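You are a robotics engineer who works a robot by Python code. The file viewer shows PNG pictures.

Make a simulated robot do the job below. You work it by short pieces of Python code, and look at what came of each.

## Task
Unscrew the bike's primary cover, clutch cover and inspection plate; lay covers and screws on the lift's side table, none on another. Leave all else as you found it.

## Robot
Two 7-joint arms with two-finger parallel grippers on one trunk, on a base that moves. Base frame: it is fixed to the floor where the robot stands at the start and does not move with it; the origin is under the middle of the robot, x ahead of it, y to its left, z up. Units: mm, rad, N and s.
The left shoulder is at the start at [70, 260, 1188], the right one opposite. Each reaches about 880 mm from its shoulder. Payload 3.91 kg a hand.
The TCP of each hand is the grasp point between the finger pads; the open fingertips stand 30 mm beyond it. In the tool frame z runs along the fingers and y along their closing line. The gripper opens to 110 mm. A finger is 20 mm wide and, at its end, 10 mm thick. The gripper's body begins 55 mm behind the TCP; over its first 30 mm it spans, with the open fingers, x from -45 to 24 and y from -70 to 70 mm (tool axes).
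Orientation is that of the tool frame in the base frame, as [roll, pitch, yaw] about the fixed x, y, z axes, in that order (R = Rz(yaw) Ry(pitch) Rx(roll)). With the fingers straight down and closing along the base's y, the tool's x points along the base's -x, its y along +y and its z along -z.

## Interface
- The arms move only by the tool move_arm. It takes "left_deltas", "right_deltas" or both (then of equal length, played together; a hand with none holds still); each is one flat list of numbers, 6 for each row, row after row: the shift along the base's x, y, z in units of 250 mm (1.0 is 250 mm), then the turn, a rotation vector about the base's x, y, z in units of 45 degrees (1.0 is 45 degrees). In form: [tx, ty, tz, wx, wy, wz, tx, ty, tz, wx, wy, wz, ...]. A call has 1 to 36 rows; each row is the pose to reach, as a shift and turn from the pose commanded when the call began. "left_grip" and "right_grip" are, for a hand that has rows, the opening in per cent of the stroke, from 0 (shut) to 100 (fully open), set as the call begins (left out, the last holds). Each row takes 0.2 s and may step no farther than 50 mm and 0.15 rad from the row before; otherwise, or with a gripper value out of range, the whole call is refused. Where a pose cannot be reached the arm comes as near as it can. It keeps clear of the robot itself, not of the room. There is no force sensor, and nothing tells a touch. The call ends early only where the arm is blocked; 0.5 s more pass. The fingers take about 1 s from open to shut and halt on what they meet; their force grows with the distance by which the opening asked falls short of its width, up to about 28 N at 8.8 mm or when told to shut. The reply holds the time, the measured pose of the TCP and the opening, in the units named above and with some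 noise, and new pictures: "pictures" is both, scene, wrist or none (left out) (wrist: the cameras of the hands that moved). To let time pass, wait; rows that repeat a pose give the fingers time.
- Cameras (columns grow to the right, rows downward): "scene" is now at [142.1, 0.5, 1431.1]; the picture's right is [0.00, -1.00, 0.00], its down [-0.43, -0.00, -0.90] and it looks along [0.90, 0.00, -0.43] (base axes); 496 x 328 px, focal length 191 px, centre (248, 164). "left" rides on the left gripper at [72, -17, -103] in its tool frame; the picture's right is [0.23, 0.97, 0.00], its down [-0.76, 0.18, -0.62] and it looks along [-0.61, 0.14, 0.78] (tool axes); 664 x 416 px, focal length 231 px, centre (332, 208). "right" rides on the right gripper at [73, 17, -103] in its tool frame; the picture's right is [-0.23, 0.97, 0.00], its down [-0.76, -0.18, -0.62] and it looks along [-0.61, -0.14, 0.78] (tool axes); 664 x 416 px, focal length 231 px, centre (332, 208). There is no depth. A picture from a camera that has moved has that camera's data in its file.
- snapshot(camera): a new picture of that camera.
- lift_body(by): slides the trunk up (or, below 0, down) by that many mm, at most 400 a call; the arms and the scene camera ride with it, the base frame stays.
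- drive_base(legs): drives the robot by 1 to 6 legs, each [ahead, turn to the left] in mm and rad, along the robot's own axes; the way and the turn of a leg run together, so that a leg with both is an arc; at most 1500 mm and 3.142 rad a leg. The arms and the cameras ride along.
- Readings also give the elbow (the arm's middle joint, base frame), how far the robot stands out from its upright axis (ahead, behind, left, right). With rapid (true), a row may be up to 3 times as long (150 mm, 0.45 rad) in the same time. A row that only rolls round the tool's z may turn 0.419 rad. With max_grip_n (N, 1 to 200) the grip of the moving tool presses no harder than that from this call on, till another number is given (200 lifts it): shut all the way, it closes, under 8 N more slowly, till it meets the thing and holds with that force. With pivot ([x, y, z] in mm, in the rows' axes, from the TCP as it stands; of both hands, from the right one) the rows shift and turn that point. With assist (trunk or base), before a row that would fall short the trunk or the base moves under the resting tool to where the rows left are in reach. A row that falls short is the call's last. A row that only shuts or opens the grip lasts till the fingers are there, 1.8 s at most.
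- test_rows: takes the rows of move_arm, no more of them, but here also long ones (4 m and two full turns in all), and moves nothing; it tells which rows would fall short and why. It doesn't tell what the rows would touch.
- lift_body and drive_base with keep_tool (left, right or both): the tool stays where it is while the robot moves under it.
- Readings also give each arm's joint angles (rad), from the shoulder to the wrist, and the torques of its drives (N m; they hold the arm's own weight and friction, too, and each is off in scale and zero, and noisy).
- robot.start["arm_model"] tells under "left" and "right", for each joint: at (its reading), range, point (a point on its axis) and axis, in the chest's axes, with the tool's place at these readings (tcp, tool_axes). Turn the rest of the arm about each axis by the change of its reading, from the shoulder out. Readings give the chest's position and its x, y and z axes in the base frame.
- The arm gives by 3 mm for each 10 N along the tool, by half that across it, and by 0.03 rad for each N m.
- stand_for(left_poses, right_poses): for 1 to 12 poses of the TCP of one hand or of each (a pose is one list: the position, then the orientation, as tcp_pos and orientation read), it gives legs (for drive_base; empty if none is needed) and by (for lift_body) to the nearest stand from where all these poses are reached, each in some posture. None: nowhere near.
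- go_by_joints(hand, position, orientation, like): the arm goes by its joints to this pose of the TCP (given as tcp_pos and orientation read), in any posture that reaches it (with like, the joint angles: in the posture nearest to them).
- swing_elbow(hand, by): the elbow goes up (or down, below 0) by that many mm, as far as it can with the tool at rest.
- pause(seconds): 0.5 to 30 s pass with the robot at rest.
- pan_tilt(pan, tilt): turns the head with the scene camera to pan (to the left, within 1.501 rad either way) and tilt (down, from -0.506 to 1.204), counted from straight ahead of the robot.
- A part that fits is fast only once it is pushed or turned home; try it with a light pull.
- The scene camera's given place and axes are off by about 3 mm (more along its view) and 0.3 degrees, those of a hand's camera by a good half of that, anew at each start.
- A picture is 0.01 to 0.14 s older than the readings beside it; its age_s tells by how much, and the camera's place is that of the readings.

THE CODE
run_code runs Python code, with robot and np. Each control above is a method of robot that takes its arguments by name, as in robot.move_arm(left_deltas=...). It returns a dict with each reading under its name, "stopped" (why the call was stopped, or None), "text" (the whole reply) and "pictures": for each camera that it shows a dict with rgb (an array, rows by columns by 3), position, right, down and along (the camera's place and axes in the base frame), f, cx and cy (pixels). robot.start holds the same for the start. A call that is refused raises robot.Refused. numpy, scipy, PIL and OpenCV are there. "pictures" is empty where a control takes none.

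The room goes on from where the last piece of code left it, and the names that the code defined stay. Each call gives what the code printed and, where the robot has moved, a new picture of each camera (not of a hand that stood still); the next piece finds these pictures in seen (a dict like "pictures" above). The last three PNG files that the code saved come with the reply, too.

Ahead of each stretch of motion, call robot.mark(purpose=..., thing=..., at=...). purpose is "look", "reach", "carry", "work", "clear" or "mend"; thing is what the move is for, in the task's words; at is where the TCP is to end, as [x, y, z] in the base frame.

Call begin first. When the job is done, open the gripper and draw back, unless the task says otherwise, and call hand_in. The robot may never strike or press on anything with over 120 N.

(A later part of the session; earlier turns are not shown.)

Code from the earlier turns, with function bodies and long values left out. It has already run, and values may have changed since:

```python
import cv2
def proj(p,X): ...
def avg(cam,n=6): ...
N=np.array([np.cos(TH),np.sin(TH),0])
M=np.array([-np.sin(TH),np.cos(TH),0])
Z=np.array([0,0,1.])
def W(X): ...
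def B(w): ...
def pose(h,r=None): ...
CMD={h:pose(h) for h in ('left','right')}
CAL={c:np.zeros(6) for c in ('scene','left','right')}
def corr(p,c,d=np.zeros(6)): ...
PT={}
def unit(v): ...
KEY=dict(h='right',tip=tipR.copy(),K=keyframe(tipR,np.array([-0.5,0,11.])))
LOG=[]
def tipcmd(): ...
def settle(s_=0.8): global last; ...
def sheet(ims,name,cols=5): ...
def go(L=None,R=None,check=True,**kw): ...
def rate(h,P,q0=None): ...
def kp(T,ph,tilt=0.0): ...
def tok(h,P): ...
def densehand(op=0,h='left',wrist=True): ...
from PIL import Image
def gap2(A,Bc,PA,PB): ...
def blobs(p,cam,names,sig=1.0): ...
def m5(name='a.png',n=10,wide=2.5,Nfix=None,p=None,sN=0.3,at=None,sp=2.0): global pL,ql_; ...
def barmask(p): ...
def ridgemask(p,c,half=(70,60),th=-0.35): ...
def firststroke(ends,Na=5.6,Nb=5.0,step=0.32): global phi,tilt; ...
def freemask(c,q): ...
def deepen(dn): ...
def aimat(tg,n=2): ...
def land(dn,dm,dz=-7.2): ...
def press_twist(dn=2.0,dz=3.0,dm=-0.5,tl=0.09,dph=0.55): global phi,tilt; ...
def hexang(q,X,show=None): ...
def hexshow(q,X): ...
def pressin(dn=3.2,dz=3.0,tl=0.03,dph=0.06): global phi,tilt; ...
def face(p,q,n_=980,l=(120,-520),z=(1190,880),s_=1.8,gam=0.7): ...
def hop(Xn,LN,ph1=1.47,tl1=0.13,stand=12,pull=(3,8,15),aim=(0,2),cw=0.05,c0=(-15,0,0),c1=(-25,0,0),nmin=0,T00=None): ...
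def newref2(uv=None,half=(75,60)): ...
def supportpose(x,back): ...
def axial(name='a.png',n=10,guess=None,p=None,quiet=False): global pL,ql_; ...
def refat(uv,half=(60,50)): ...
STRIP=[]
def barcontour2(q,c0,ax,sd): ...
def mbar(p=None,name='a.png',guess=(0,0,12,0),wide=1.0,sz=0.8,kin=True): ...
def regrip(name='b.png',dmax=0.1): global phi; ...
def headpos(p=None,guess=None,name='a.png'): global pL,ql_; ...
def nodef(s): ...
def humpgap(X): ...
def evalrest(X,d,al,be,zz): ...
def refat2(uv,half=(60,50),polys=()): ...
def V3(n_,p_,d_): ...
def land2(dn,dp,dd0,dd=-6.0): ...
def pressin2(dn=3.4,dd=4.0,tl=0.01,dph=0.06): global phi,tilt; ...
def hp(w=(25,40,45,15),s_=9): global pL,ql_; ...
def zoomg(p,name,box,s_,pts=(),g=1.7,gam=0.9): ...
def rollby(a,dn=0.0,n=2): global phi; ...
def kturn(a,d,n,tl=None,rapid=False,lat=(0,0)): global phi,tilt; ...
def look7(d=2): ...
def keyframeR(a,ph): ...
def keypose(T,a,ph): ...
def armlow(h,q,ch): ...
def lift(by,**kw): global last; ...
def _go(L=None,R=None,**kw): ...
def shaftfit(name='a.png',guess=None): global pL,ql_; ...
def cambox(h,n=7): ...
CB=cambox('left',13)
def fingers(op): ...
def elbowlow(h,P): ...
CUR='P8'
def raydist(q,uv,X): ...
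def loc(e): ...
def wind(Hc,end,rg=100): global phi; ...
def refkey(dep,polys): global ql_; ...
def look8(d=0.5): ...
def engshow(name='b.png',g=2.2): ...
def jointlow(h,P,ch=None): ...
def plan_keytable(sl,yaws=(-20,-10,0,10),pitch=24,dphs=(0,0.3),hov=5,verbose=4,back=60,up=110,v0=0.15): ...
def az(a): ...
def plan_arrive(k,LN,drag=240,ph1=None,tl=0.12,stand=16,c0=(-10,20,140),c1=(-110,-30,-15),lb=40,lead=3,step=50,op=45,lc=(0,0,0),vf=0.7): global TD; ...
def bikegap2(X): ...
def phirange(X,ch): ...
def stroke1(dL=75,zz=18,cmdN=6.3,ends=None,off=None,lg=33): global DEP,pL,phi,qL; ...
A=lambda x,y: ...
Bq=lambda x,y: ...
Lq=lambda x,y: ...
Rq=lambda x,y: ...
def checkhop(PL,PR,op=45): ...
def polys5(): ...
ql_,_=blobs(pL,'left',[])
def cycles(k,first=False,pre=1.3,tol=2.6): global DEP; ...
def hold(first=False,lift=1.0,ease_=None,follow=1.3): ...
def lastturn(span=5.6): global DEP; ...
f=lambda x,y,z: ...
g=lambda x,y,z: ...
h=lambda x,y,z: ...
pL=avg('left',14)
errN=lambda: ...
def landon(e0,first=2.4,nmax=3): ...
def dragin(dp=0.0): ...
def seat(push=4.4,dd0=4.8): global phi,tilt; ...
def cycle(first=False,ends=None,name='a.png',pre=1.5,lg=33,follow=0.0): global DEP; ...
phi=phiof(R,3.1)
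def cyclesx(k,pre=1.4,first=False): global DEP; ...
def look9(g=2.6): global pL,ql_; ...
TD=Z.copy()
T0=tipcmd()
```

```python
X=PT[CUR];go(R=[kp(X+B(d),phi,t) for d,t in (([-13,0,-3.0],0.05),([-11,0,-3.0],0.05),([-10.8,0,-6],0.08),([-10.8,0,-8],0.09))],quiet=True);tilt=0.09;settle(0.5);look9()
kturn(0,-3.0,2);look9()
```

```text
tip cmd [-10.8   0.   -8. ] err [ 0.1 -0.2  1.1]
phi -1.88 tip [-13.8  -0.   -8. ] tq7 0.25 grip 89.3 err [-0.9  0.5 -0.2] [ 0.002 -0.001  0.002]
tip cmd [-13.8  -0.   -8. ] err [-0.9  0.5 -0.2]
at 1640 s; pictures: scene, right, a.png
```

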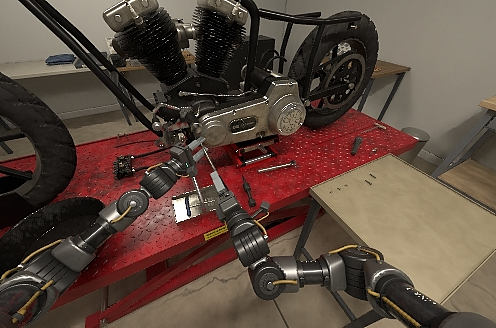

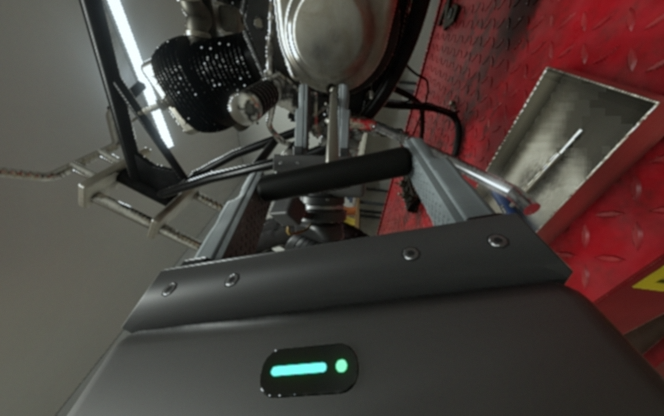

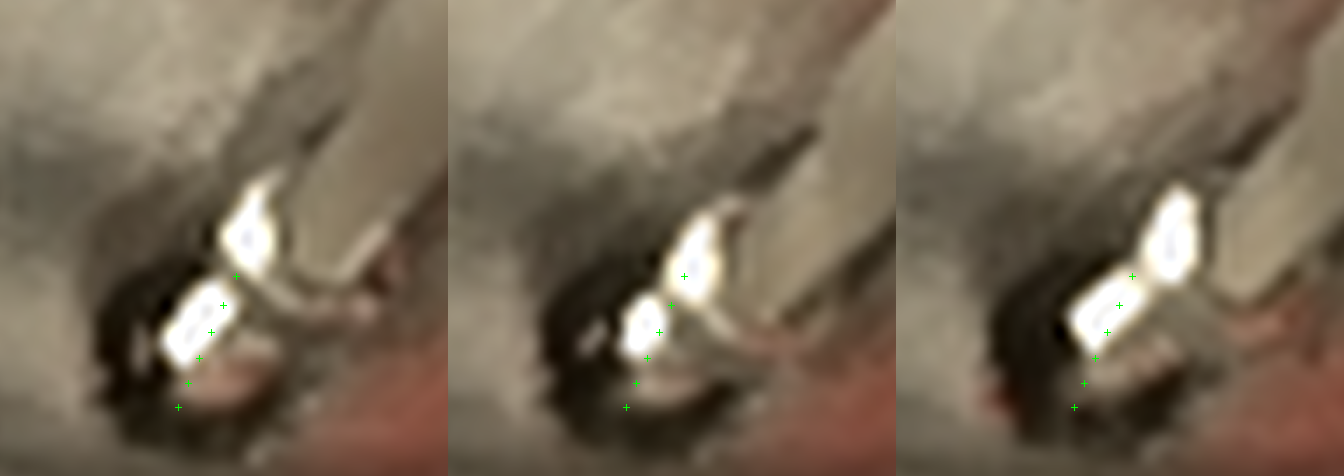

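```python
e=m5(p=pL,at=[-14.5,0,-6.5],wide=3,sp=3,sN=0.3,name='a.png');engshow('b.png',g=2.8)
def drawout(l1,d,raise_=1.5,L=68):
    global TD
    T0=tipcmd();P=[];d=unit(B(d));l0=tilt*TD;TD_=TD.copy()
    for s_,u in ((0.2,0.15),(0.6,0.5),(1.5,0.85),(4,1),(8,1),(14,1),(23,1),(35,1),(47,1),(58,1),(65,1),(68,1)):
        l=l0+(l1-l0)*u;TD=unit(l);P.append(kp(T0+s_*L/68*d+raise_*u*Z,phi,np.linalg.norm(l)))
    TD=TD_;KS=np.array([KEY['ctr']+(KEY['tip']-KEY['ctr'])*t for t in np.linspace(0,1.14,120)])
    print(tok('right',P),gap2(densehand(80,'left'),KS,[CMD['left']],P),gap2(CB,fingers(90),[CMD['left']],P),jointlow('right',P),rate('right',P));return P
l1=0.22*Z;P=drawout(l1,[-1,0,-0.17])
```

```text
t 1639.7 phi -1.88 tip [-14.53  -1.27  -5.19] cmd [-13.8  -0.   -8. ] axis [-0.006  0.105] score 35 err [-0.9  0.5 -0.2] scale 0.33 tq [11.67, -6.52, 3.79, 4.45, 0.65, 0.81, 0.25]
True [27, 26, 24, 24, 24, 24, 25, 25, 26, 26, 27, 27] [45, 45, 46, 49, 52, 57, 65, 75, 85, 95, 101, 104] [877. 846.] {'n': 12, 'err': np.float64(0.0), 'marg': np.float64(0.19), 'travel': np.float64(0.6), 'maxstep': np.float64(0.08), 'q': array([ 0.61,  0.14, -1.77,  1.82,  1.28, -0.31, -1.69])}
at 1640 s; pictures: scene, a.png, b.png
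```

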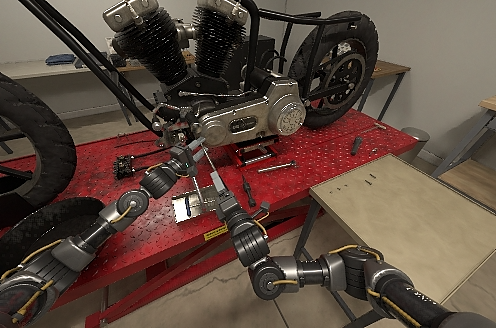

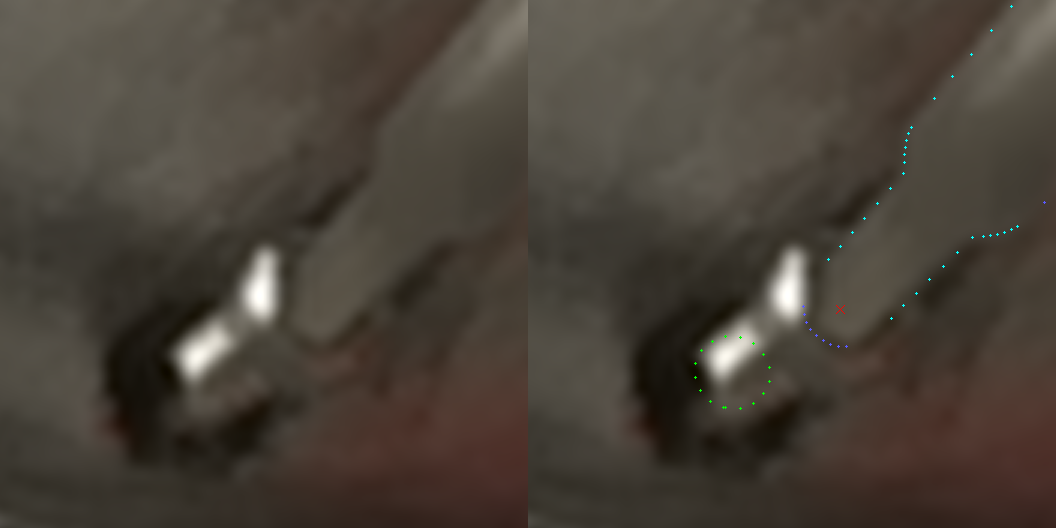

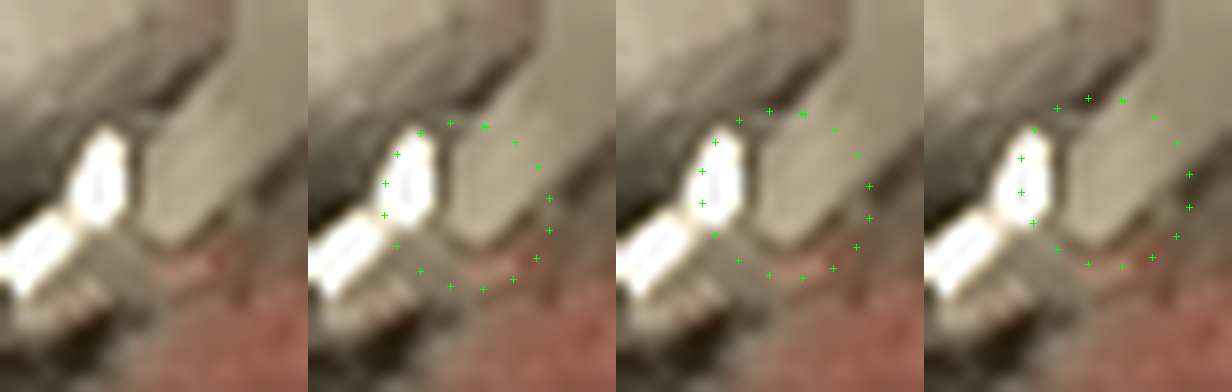

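```python
T0=tipcmd();go(R=[kp(T0+B(d),phi,tilt) for d in ([-1.2,0,-0.6],[-3.2,0,-1.0])],quiet=True);settle(0.5);look9();e=m5(p=pL,at=[-17.7,0,-8],wide=3,sp=3,sN=0.3,name='b.png')
```

```text
tip cmd [-17.  -0.  -9.] err [-0.7 -0.4  0.1]
t 1641.0 phi -1.88 tip [-17.73  -0.89  -6.11] cmd [-17.  -0.  -9.] axis [-0.005  0.107] score 37 err [-0.7 -0.4  0.1] scale 0.32 tq [11.84, -6.45, 3.75, 4.66, 0.52, 0.64, 0.24]
at 1641 s; pictures: scene, right, a.png, b.png
```

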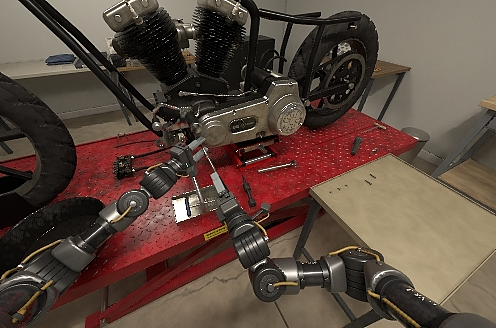

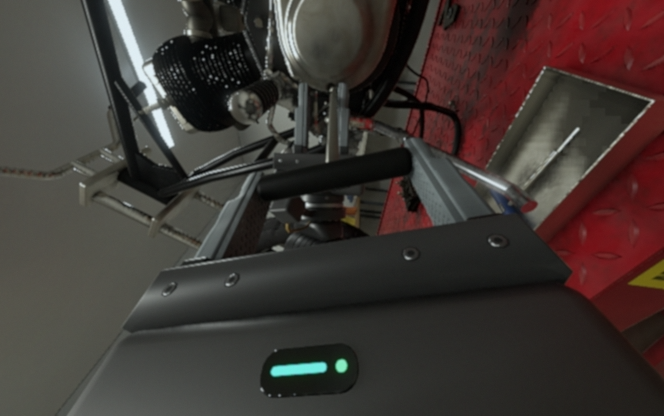

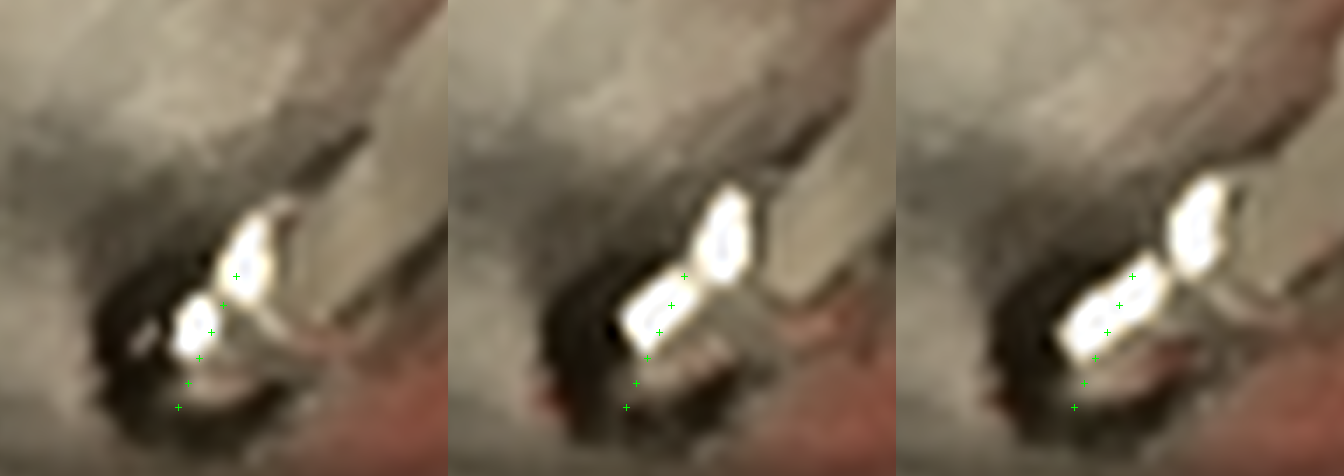

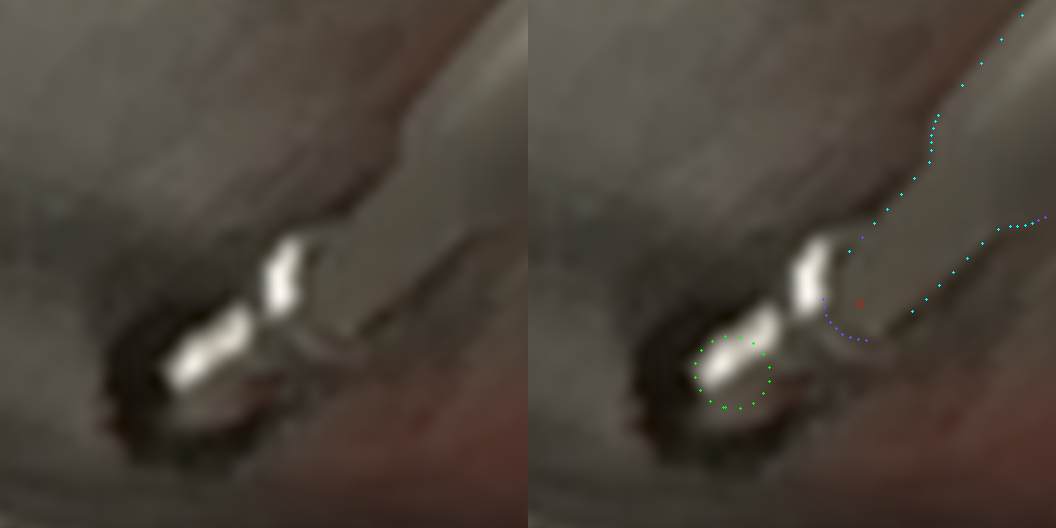

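```python
robot.mark(purpose='mend',thing='primary cover screw: seat the key fully to carry it',at=[float(x) for x in kp(X+B([-8,0,-7.5]),phi,0.17)[0]])
go(R=[kp(X+B(d),phi+a,t) for d,t,a in (([-16,0,-8.6],0.12,0),([-14,0,-8.2],0.15,0),([-11.5,0,-7.9],0.17,0.03),([-9.5,0,-7.6],0.17,-0.03),([-8.2,0,-7.4],0.17,0))],quiet=True);tilt=0.17;settle(0.5);look9()
e=m5(p=pL,at=[-8.2+errN(),0,-4.5],wide=3,sp=3,sN=0.3,name='b.png');engshow('c.png',g=2.8)
```

```text
tip cmd [-8.2 -0.  -7.4] err [-2.   0.1  1. ]
t 1642.8 phi -1.88 tip [-10.28  -0.74  -1.54] cmd [-8.2 -0.  -7.4] axis [-0.002  0.189] score 41 err [-2.   0.1  1. ] scale 0.70 tq [11.03, -5.54, 3.45, 3.29, 0.69, -0.1, 0.26]
at 1643 s; pictures: scene, right, a.png, b.png, c.png
```

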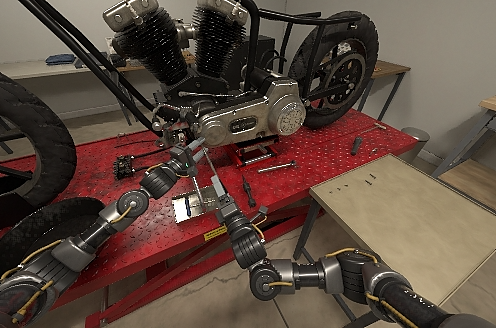

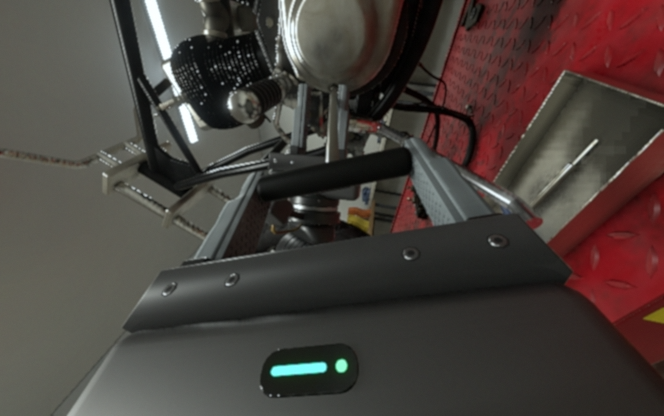

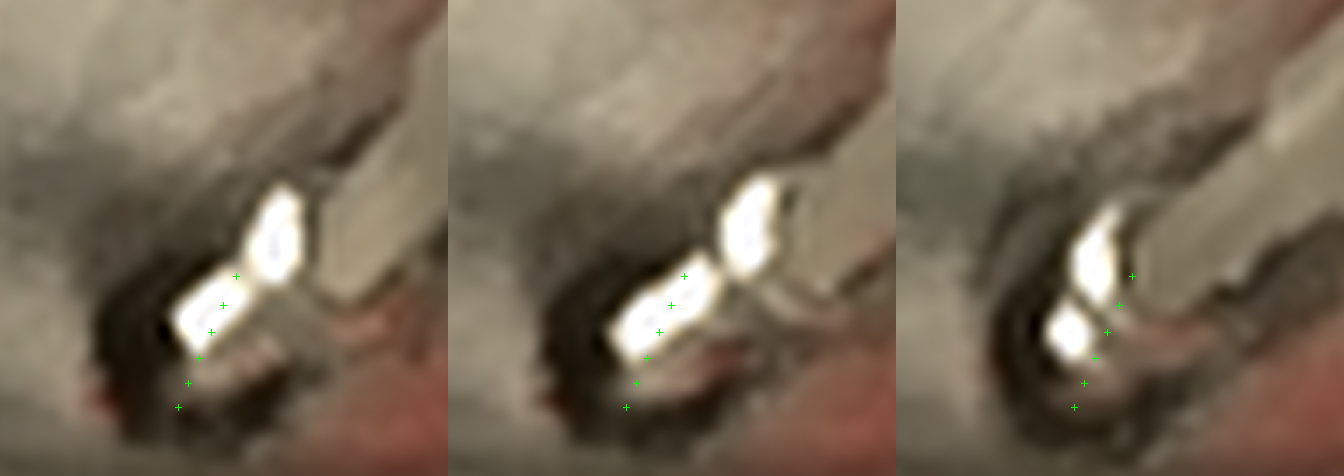

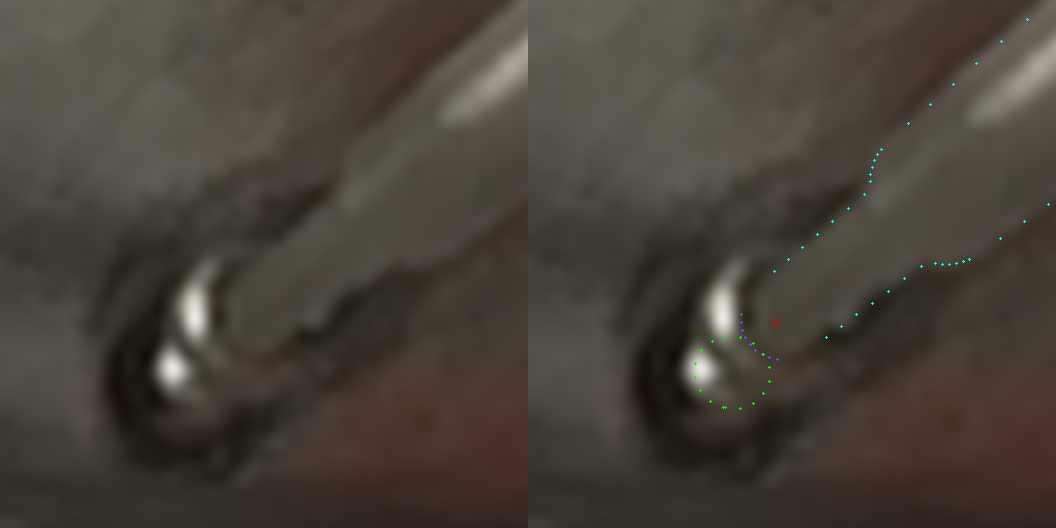

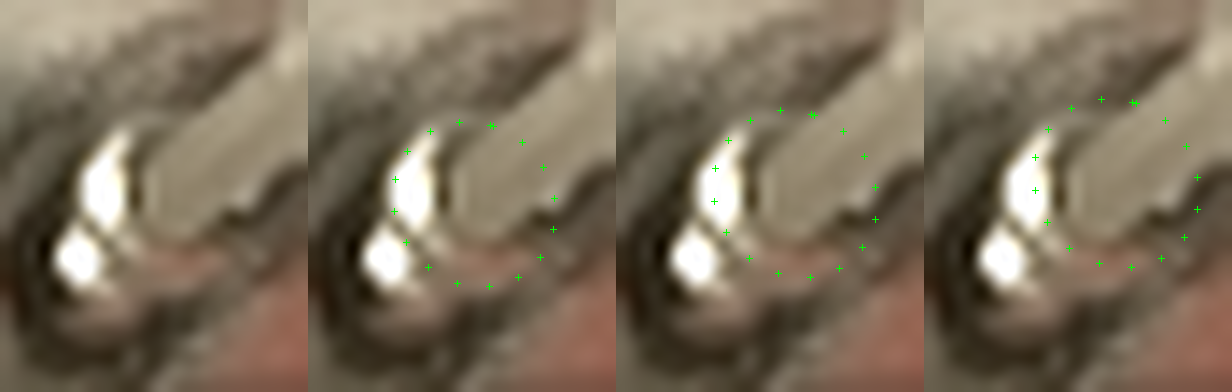

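```python
go(R=[kp(X+B(d),phi,t) for d,t in (([-8.8,0,-7.6],0.14),([-8.8,0,-7.8],0.10),([-8.3,0,-8],0.065),([-7.2,0,-8],0.05),([-6.0,0,-8],0.045))],quiet=True);tilt=0.045;settle(0.5);look9()
e=m5(p=pL,at=[-6.0+errN(),0,-2],wide=3,sp=3,sN=0.3,name='b.png');engshow('c.png',g=2.8)
```

```text
weak match 0.23147281748854112
tip cmd [-6.  0. -8.] err [-2.9 -0.6 -0.1]
weak match 0.23147281748854112
t 1644.6 phi -1.88 tip [-8.85  2.58 -1.64] cmd [-6.  0. -8.] axis [0.011 0.074] score 18 err [-2.9 -0.6 -0.1] scale 1.13 tq [12.0, -6.09, 3.97, 3.8, 0.41, 0.49, 0.26]
at 1645 s; pictures: scene, right, a.png, b.png, c.png
```

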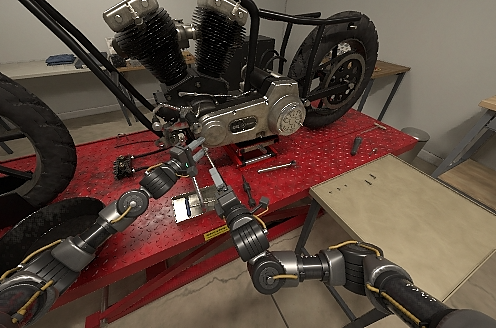

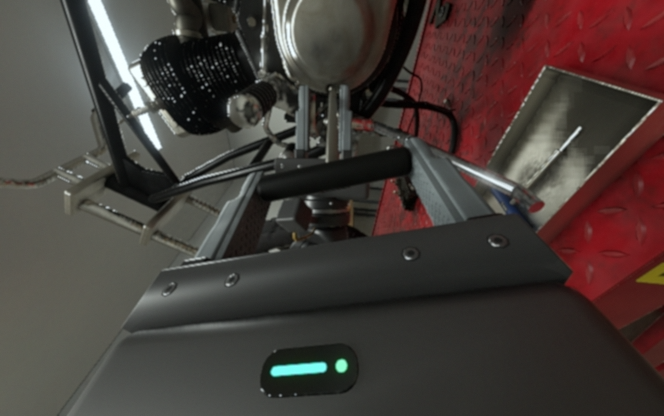

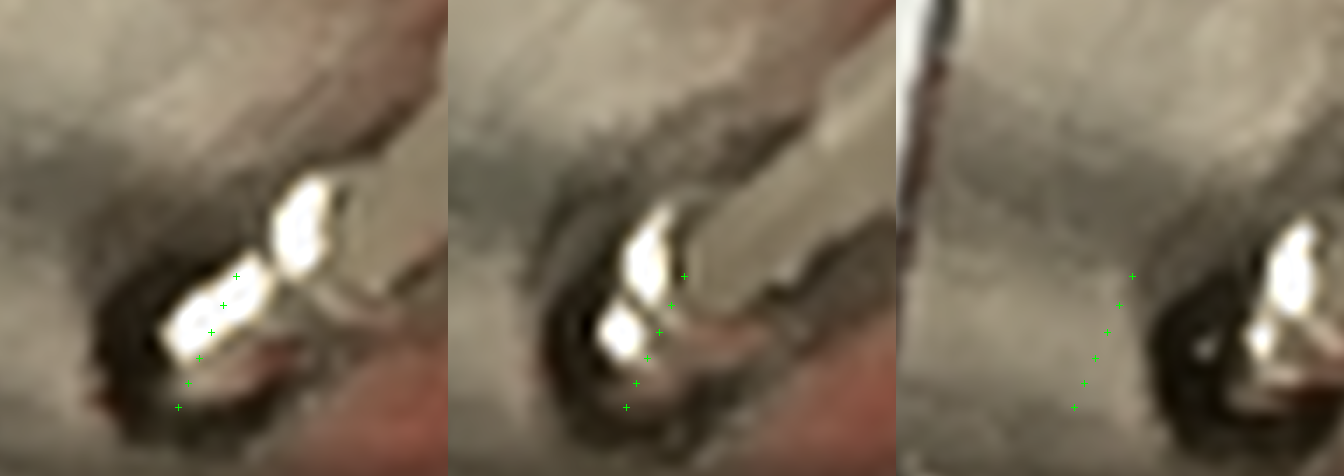

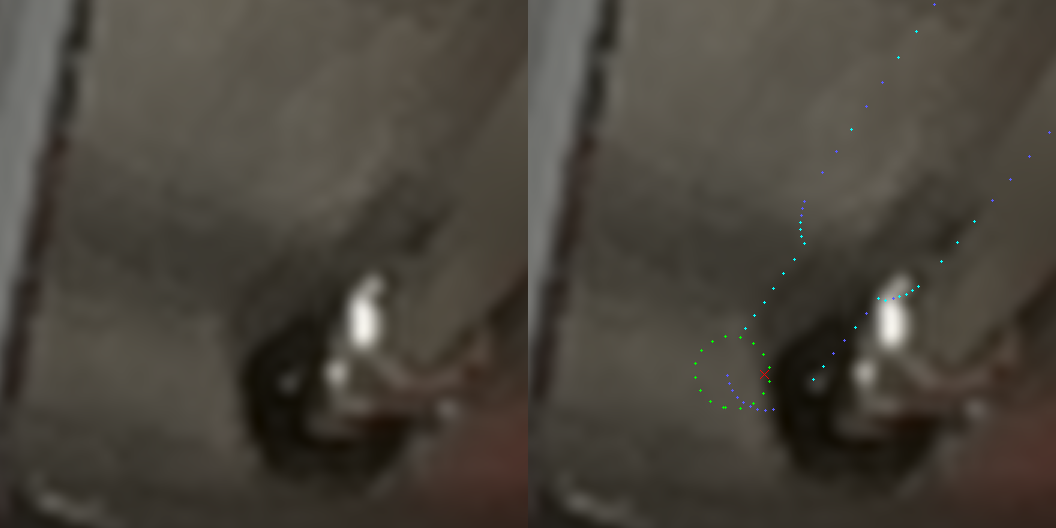

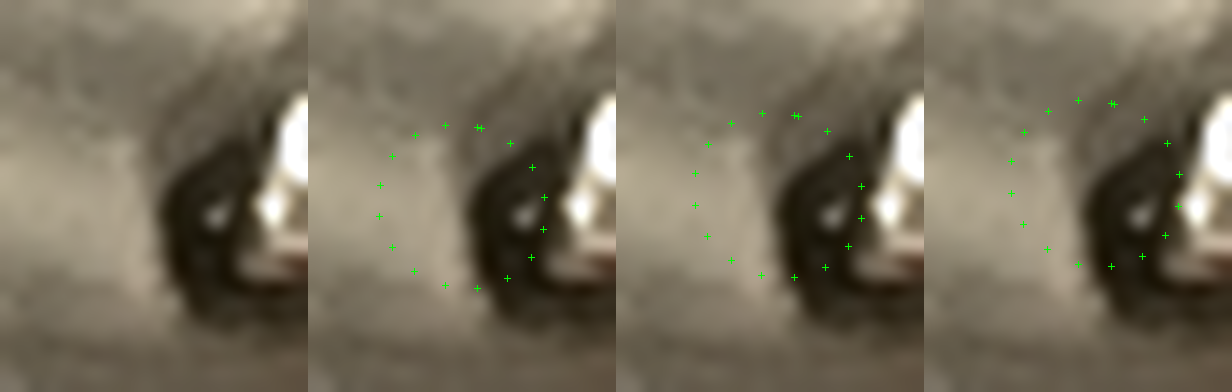

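```python
pnow=pL;Lg=LOG[-2];pL=Lg['V']['left'];qL=corr(pL,CAL['left']);uv=proj(Lg['ql'],PT[CUR]);print(uv)
refat2(tuple(uv),polys=[[(255,120),(278,45),(303,35),(337,20),(337,90),(303,110),(290,145),(265,165)],[(303,224),(340,224),(354,221),(354,238),(303,236)]])
e=m5(p=pnow,at=[-8.9,0,-3],wide=3,sp=3,sN=0.3,name='b.png');engshow('c.png',g=2.8);STRIP.clear();look9()
```

```text
[322.237 212.676]
ref shift [ 1.4 -0.6]
mask 4759
t 1644.6 phi -1.88 tip [-8.92 -1.63 -3.13] cmd [-6.  0. -8.] axis [-0.006  0.061] score 32 err [-2.9 -0.6 -0.1] scale -0.44 tq [12.0, -6.09, 3.97, 3.8, 0.41, 0.49, 0.26]
tip cmd [-6.  0. -8.] err [-2.9 -0.6 -0.1]
at 1645 s; pictures: b.png, c.png, a.png
```

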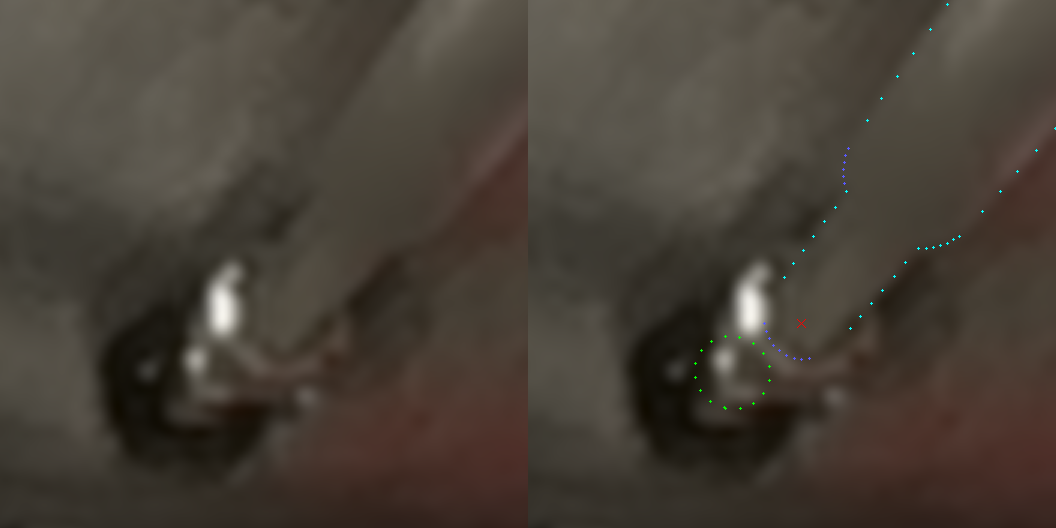

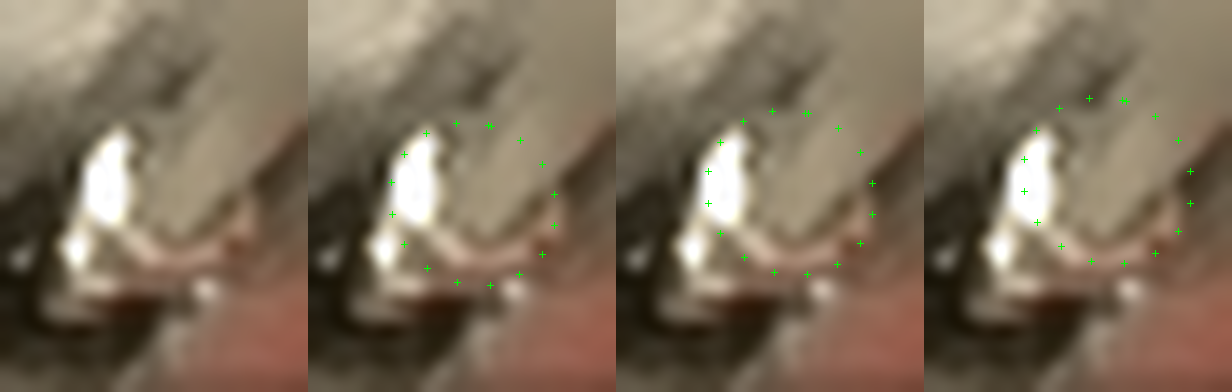

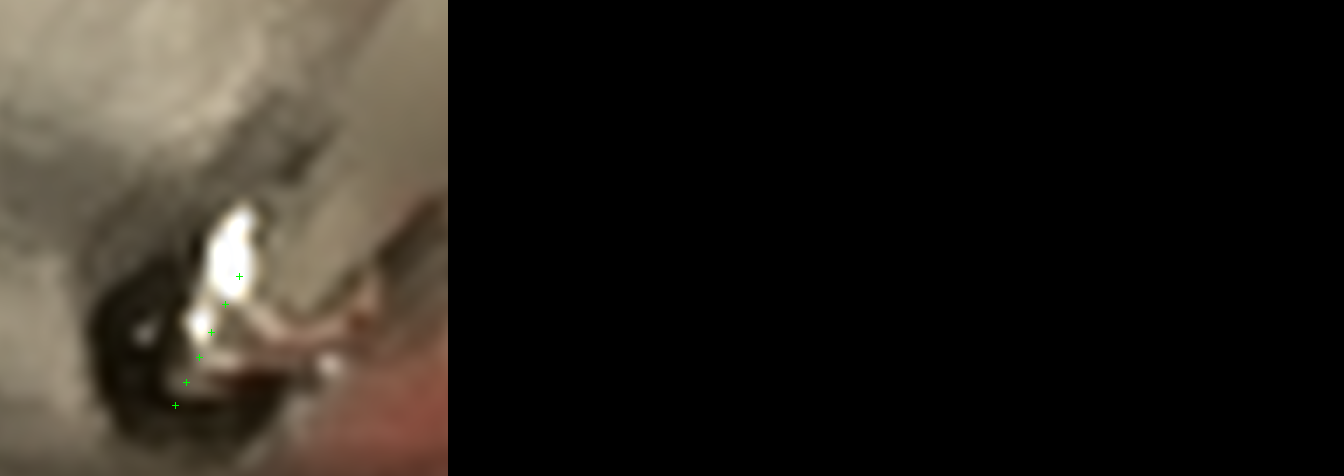

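```python
def engimg(L_,g=2.4,ds=(0,2.3,4.6)):
    T,a=L_['T'],L_['a'];q=L_['ql'];p=L_['V']['left'];u=proj(q,T);box=(int(u[0])-11,int(u[1])-14,int(u[0])+13,int(u[1])+10);e1=unit(np.cross(a,Z));e2=np.cross(a,e1)
    return np.hstack([zoomg(p,None,box,13,g=g)]+[zoomg(p,None,box,13,g=g,pts=[proj(q,T-d*a+5*(np.cos(t)*e1+np.sin(t)*e2)) for t in np.arange(0,6.28,0.39)]) for d in ds])
sel=[[l for l in LOG if l.get('cur')=='P1'][-1],[l for l in LOG if l.get('cur')=='P5' and abs(l['t']-1475.4)<0.3][0],[l for l in LOG if l.get('cur')=='P8'][-1],LOG[-1]]
print([(l['cur'],l['t'],W(l['T']-PT[l['cur']]).round(1)) for l in sel])
Image.fromarray(np.vstack([engimg(l) for l in sel])).save('a.png')
```

```text
[('P1', 1363.1, array([-1.2,  0.5, -0.5])), ('P5', 1475.4, array([-6.2, -0.2,  0.2])), ('P8', 1267.2, array([-23. ,  -4.6,  -3.7])), ('P3', 1644.6, array([-8.9, -1.6, -3.1]))]
at 1645 s; pictures: a.png
```

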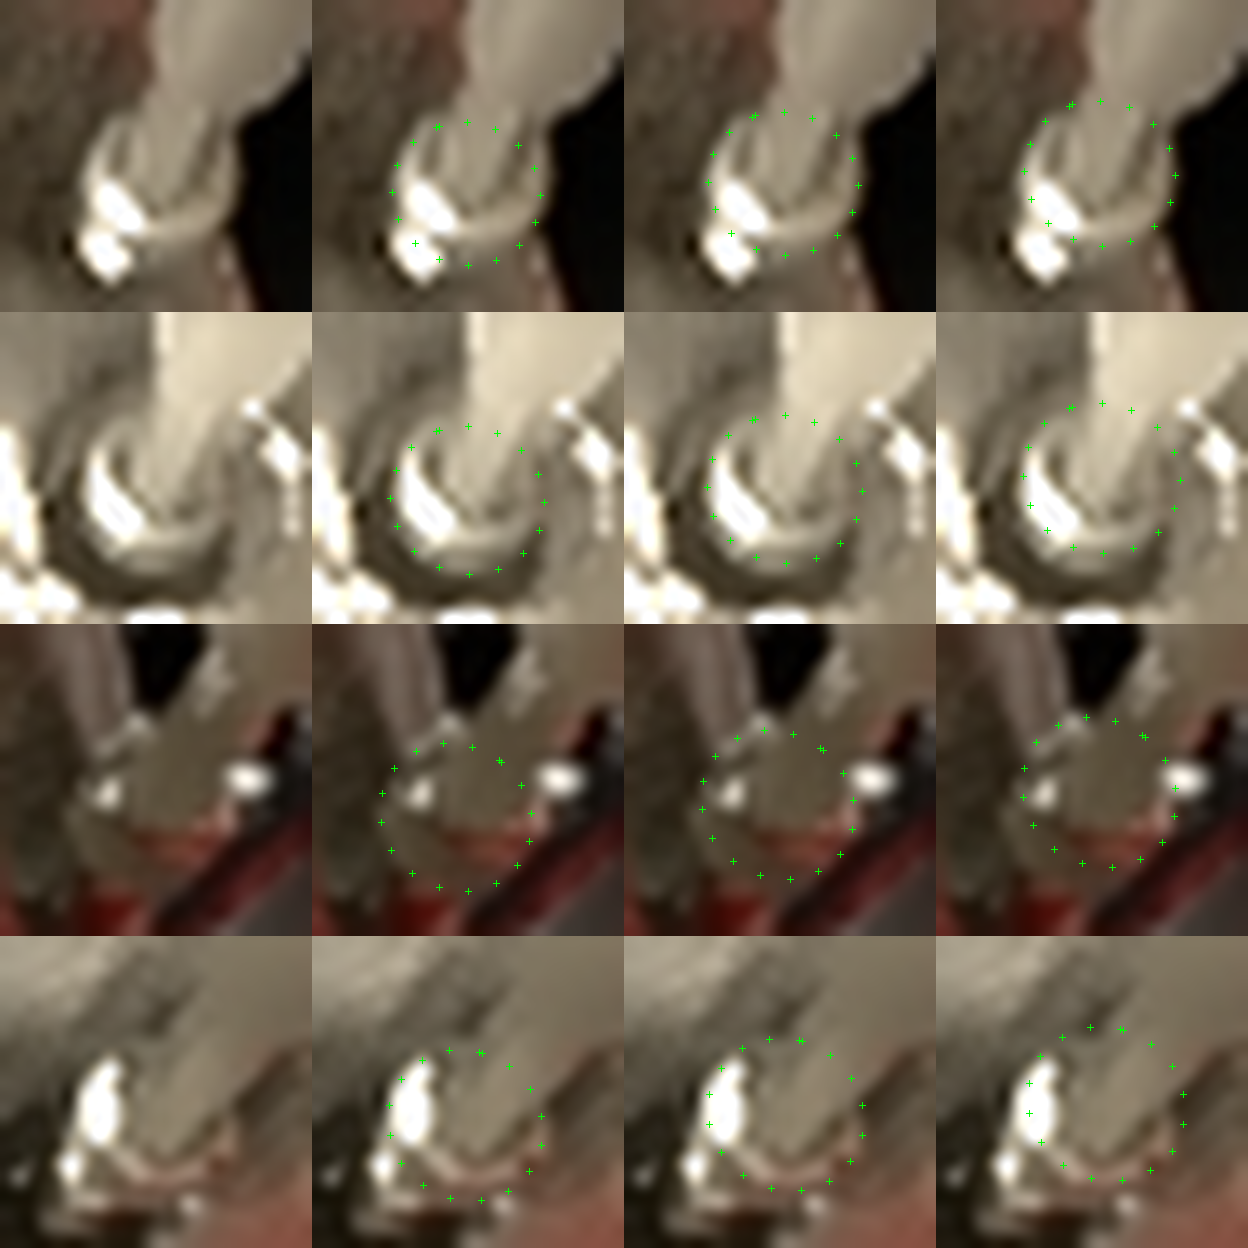

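```python
def leanto(steps):
    """steps: (offset from the screw in W, lean vector (lat,z), roll change)"""
    global TD,tilt
    P=[]
    for d,l,a in steps:
        lv=l[0]*M+l[1]*Z;tilt=float(np.linalg.norm(lv));TD=unit(lv) if tilt>1e-6 else Z.copy();P.append(kp(PT[CUR]+B(d),phi+a,tilt))
    go(R=P,quiet=True);settle(0.5)
leanto([([-5.8,0,-7.5],(0.02,0.07),0.02),([-5.4,0,-7],(0.04,0.10),-0.02),([-5.0,0,-6.6],(0.045,0.11),0.02),([-4.8,0,-6.4],(0.045,0.11),0)])
look9();e=m5(p=pL,at=[-4.8+errN(),-1.5,-3],wide=2,sp=3,sN=0.3,name='b.png');Image.fromarray(engimg(LOG[-1])).save('c.png')
```

```text
tip cmd [-4.8 -0.  -6.4] err [-3.3  1.3 -0.2]
t 1646.2 phi -1.88 tip [-8.15 -1.17 -1.85] cmd [-4.8 -0.  -6.4] axis [0.043 0.122] score 43 err [-3.3  1.3 -0.2] scale -0.50 tq [13.03, -5.21, 5.12, 3.54, 1.4, 0.47, 0.26]
at 1646 s; pictures: scene, right, a.png, b.png, c.png
```

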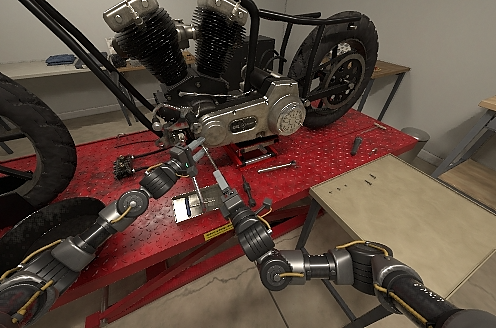

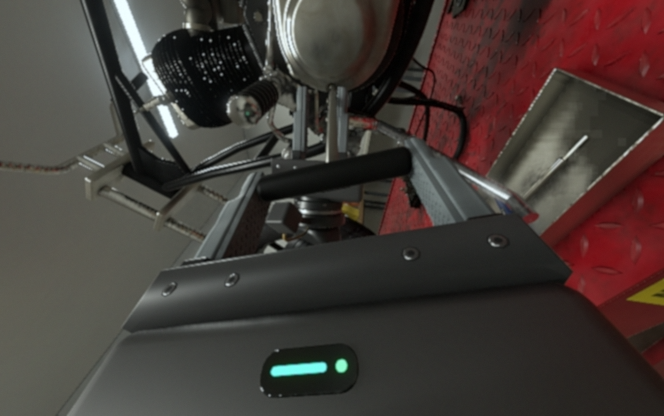

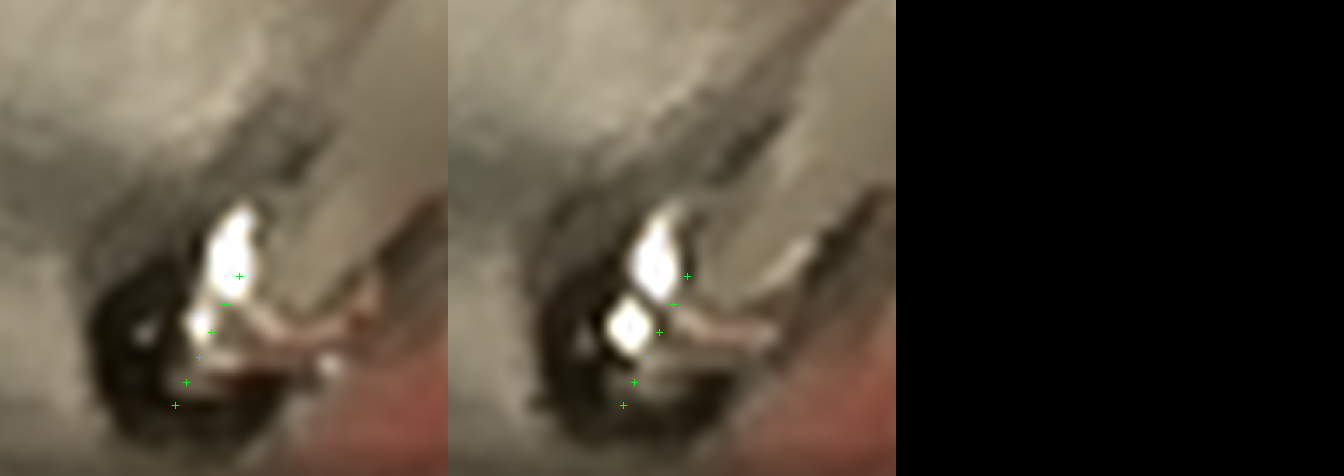

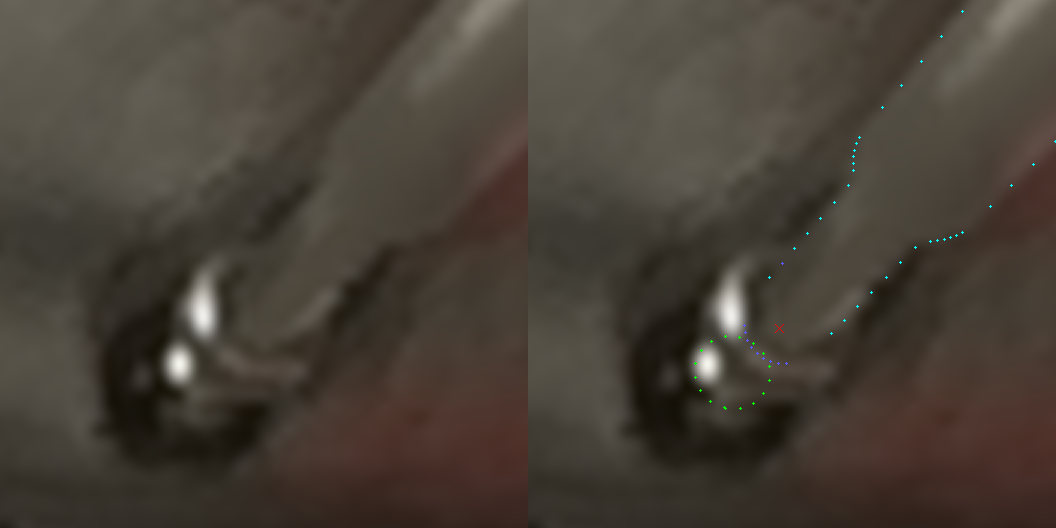

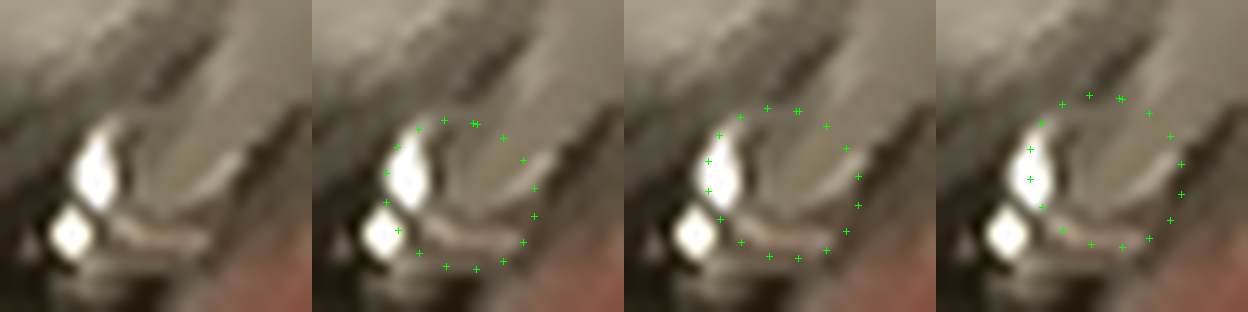

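```python
leanto([([-4.8,0,-5.8],(0.035,0.09),0.03),([-4.6,-0.3,-5.2],(0.02,0.07),-0.03),([-4.5,-0.5,-5.0],(0.04,0.06),0.03),([-4.5,-0.5,-5.0],(0.03,0.075),0)])
look9();e=m5(p=pL,at=[-4.5+errN(),-1.2,-2.2],wide=2,sp=3,sN=0.3,name='b.png');Image.fromarray(engimg(LOG[-1])).save('c.png')
```

```text
tip cmd [-4.5 -0.5 -5. ] err [-3.9  0.7 -0.1]
t 1648.0 phi -1.88 tip [-8.42 -1.26 -1.72] cmd [-4.5 -0.5 -5. ] axis [0.029 0.084] score 45 err [-3.9  0.7 -0.1] scale -0.56 tq [13.02, -5.87, 5.2, 3.41, 1.08, 0.65, 0.25]
at 1648 s; pictures: scene, right, a.png, b.png, c.png
```

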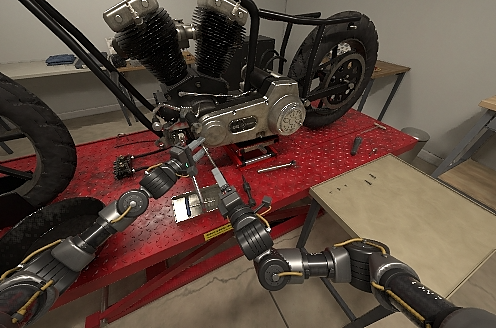

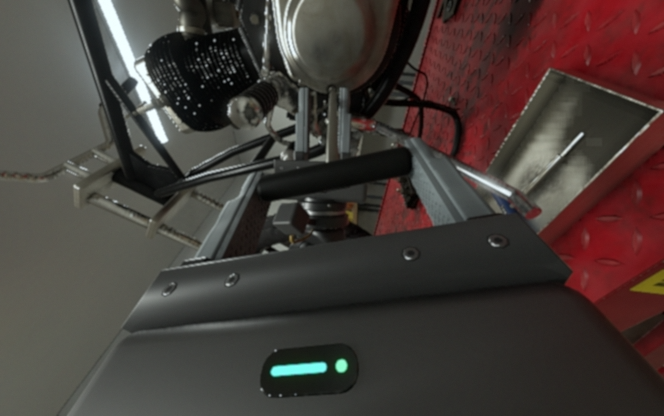

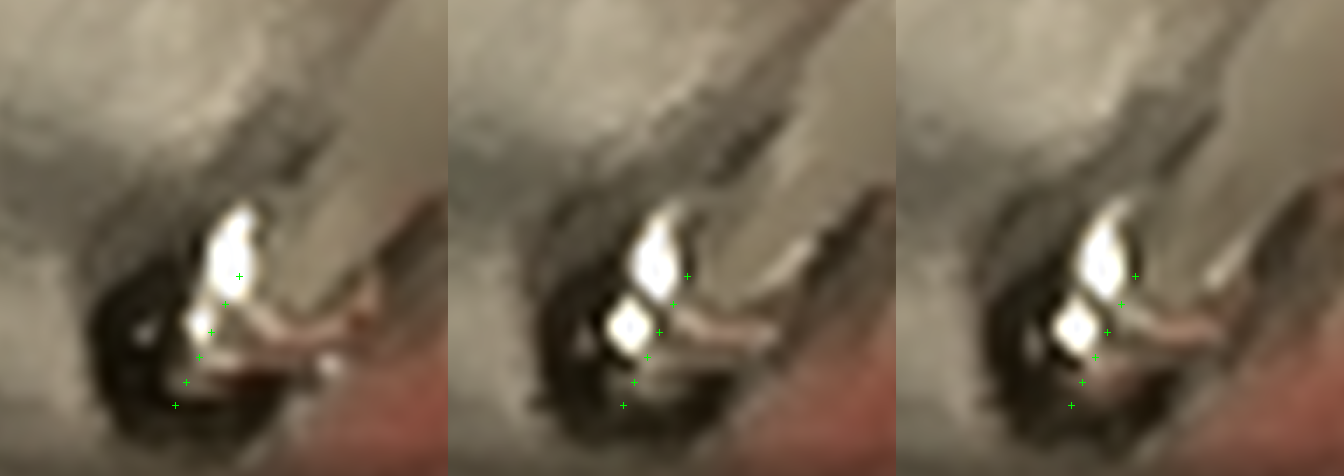

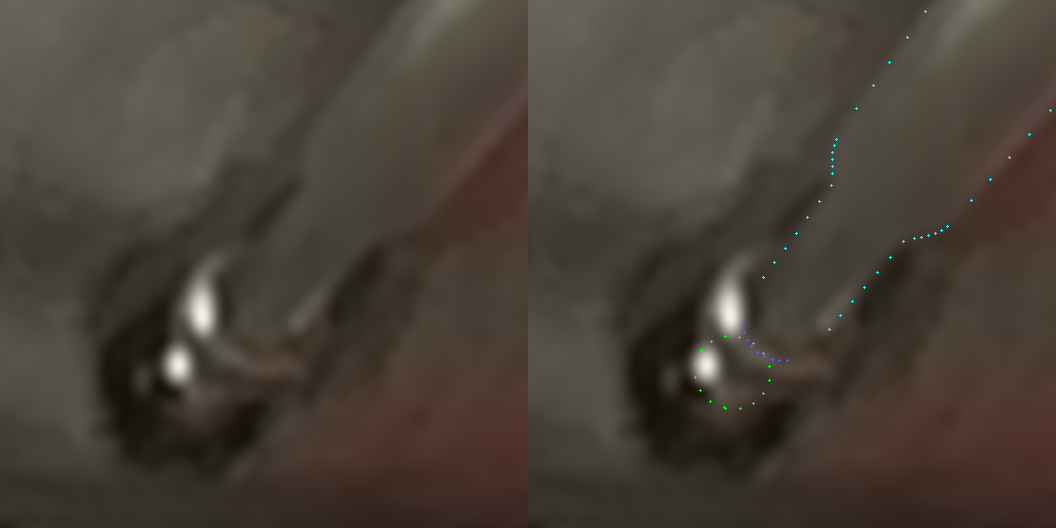

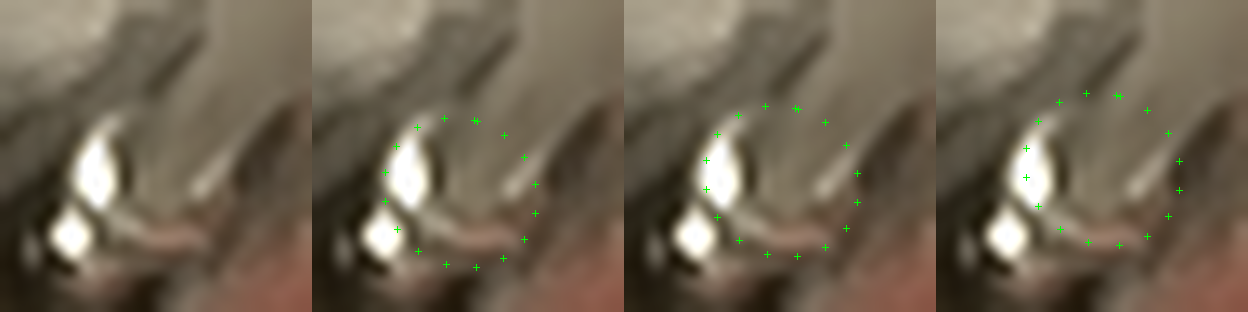

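```python
robot.mark(purpose='work',thing='primary cover screw: draw it out on the key',at=[float(x) for x in CMD['right'][0]-60*N])
leanto([([-6,-0.5,-4.4],(0.03,0.08),0),([-7.5,-0.5,-3.8],(0.03,0.085),-0.05)]+[([-7.5-1.0*i,-0.5,-3.6-0.08*i],(0.03,0.085+0.005*i),-0.05-0.13*i) for i in range(1,8)]);phi-=0.96
look9();e=m5(p=pL,at=[-14.5+errN(),-1.2,-2.8],wide=3,sp=3,sN=0.3,name='b.png');Image.fromarray(engimg(LOG[-1])).save('c.png')
```

```text
tip cmd [-14.5  -0.5  -4.2] err [-1.1 -0.   1.2]
t 1650.9 phi -2.84 tip [-15.58   1.05  -2.09] cmd [-14.5  -0.5  -4.2] axis [0.04  0.117] score 41 err [-1.1 -0.   1.2] scale -0.28 tq [13.03, -5.52, 4.74, 4.05, 1.31, 1.03, 0.26]
at 1651 s; pictures: scene, right, a.png, b.png, c.png
```

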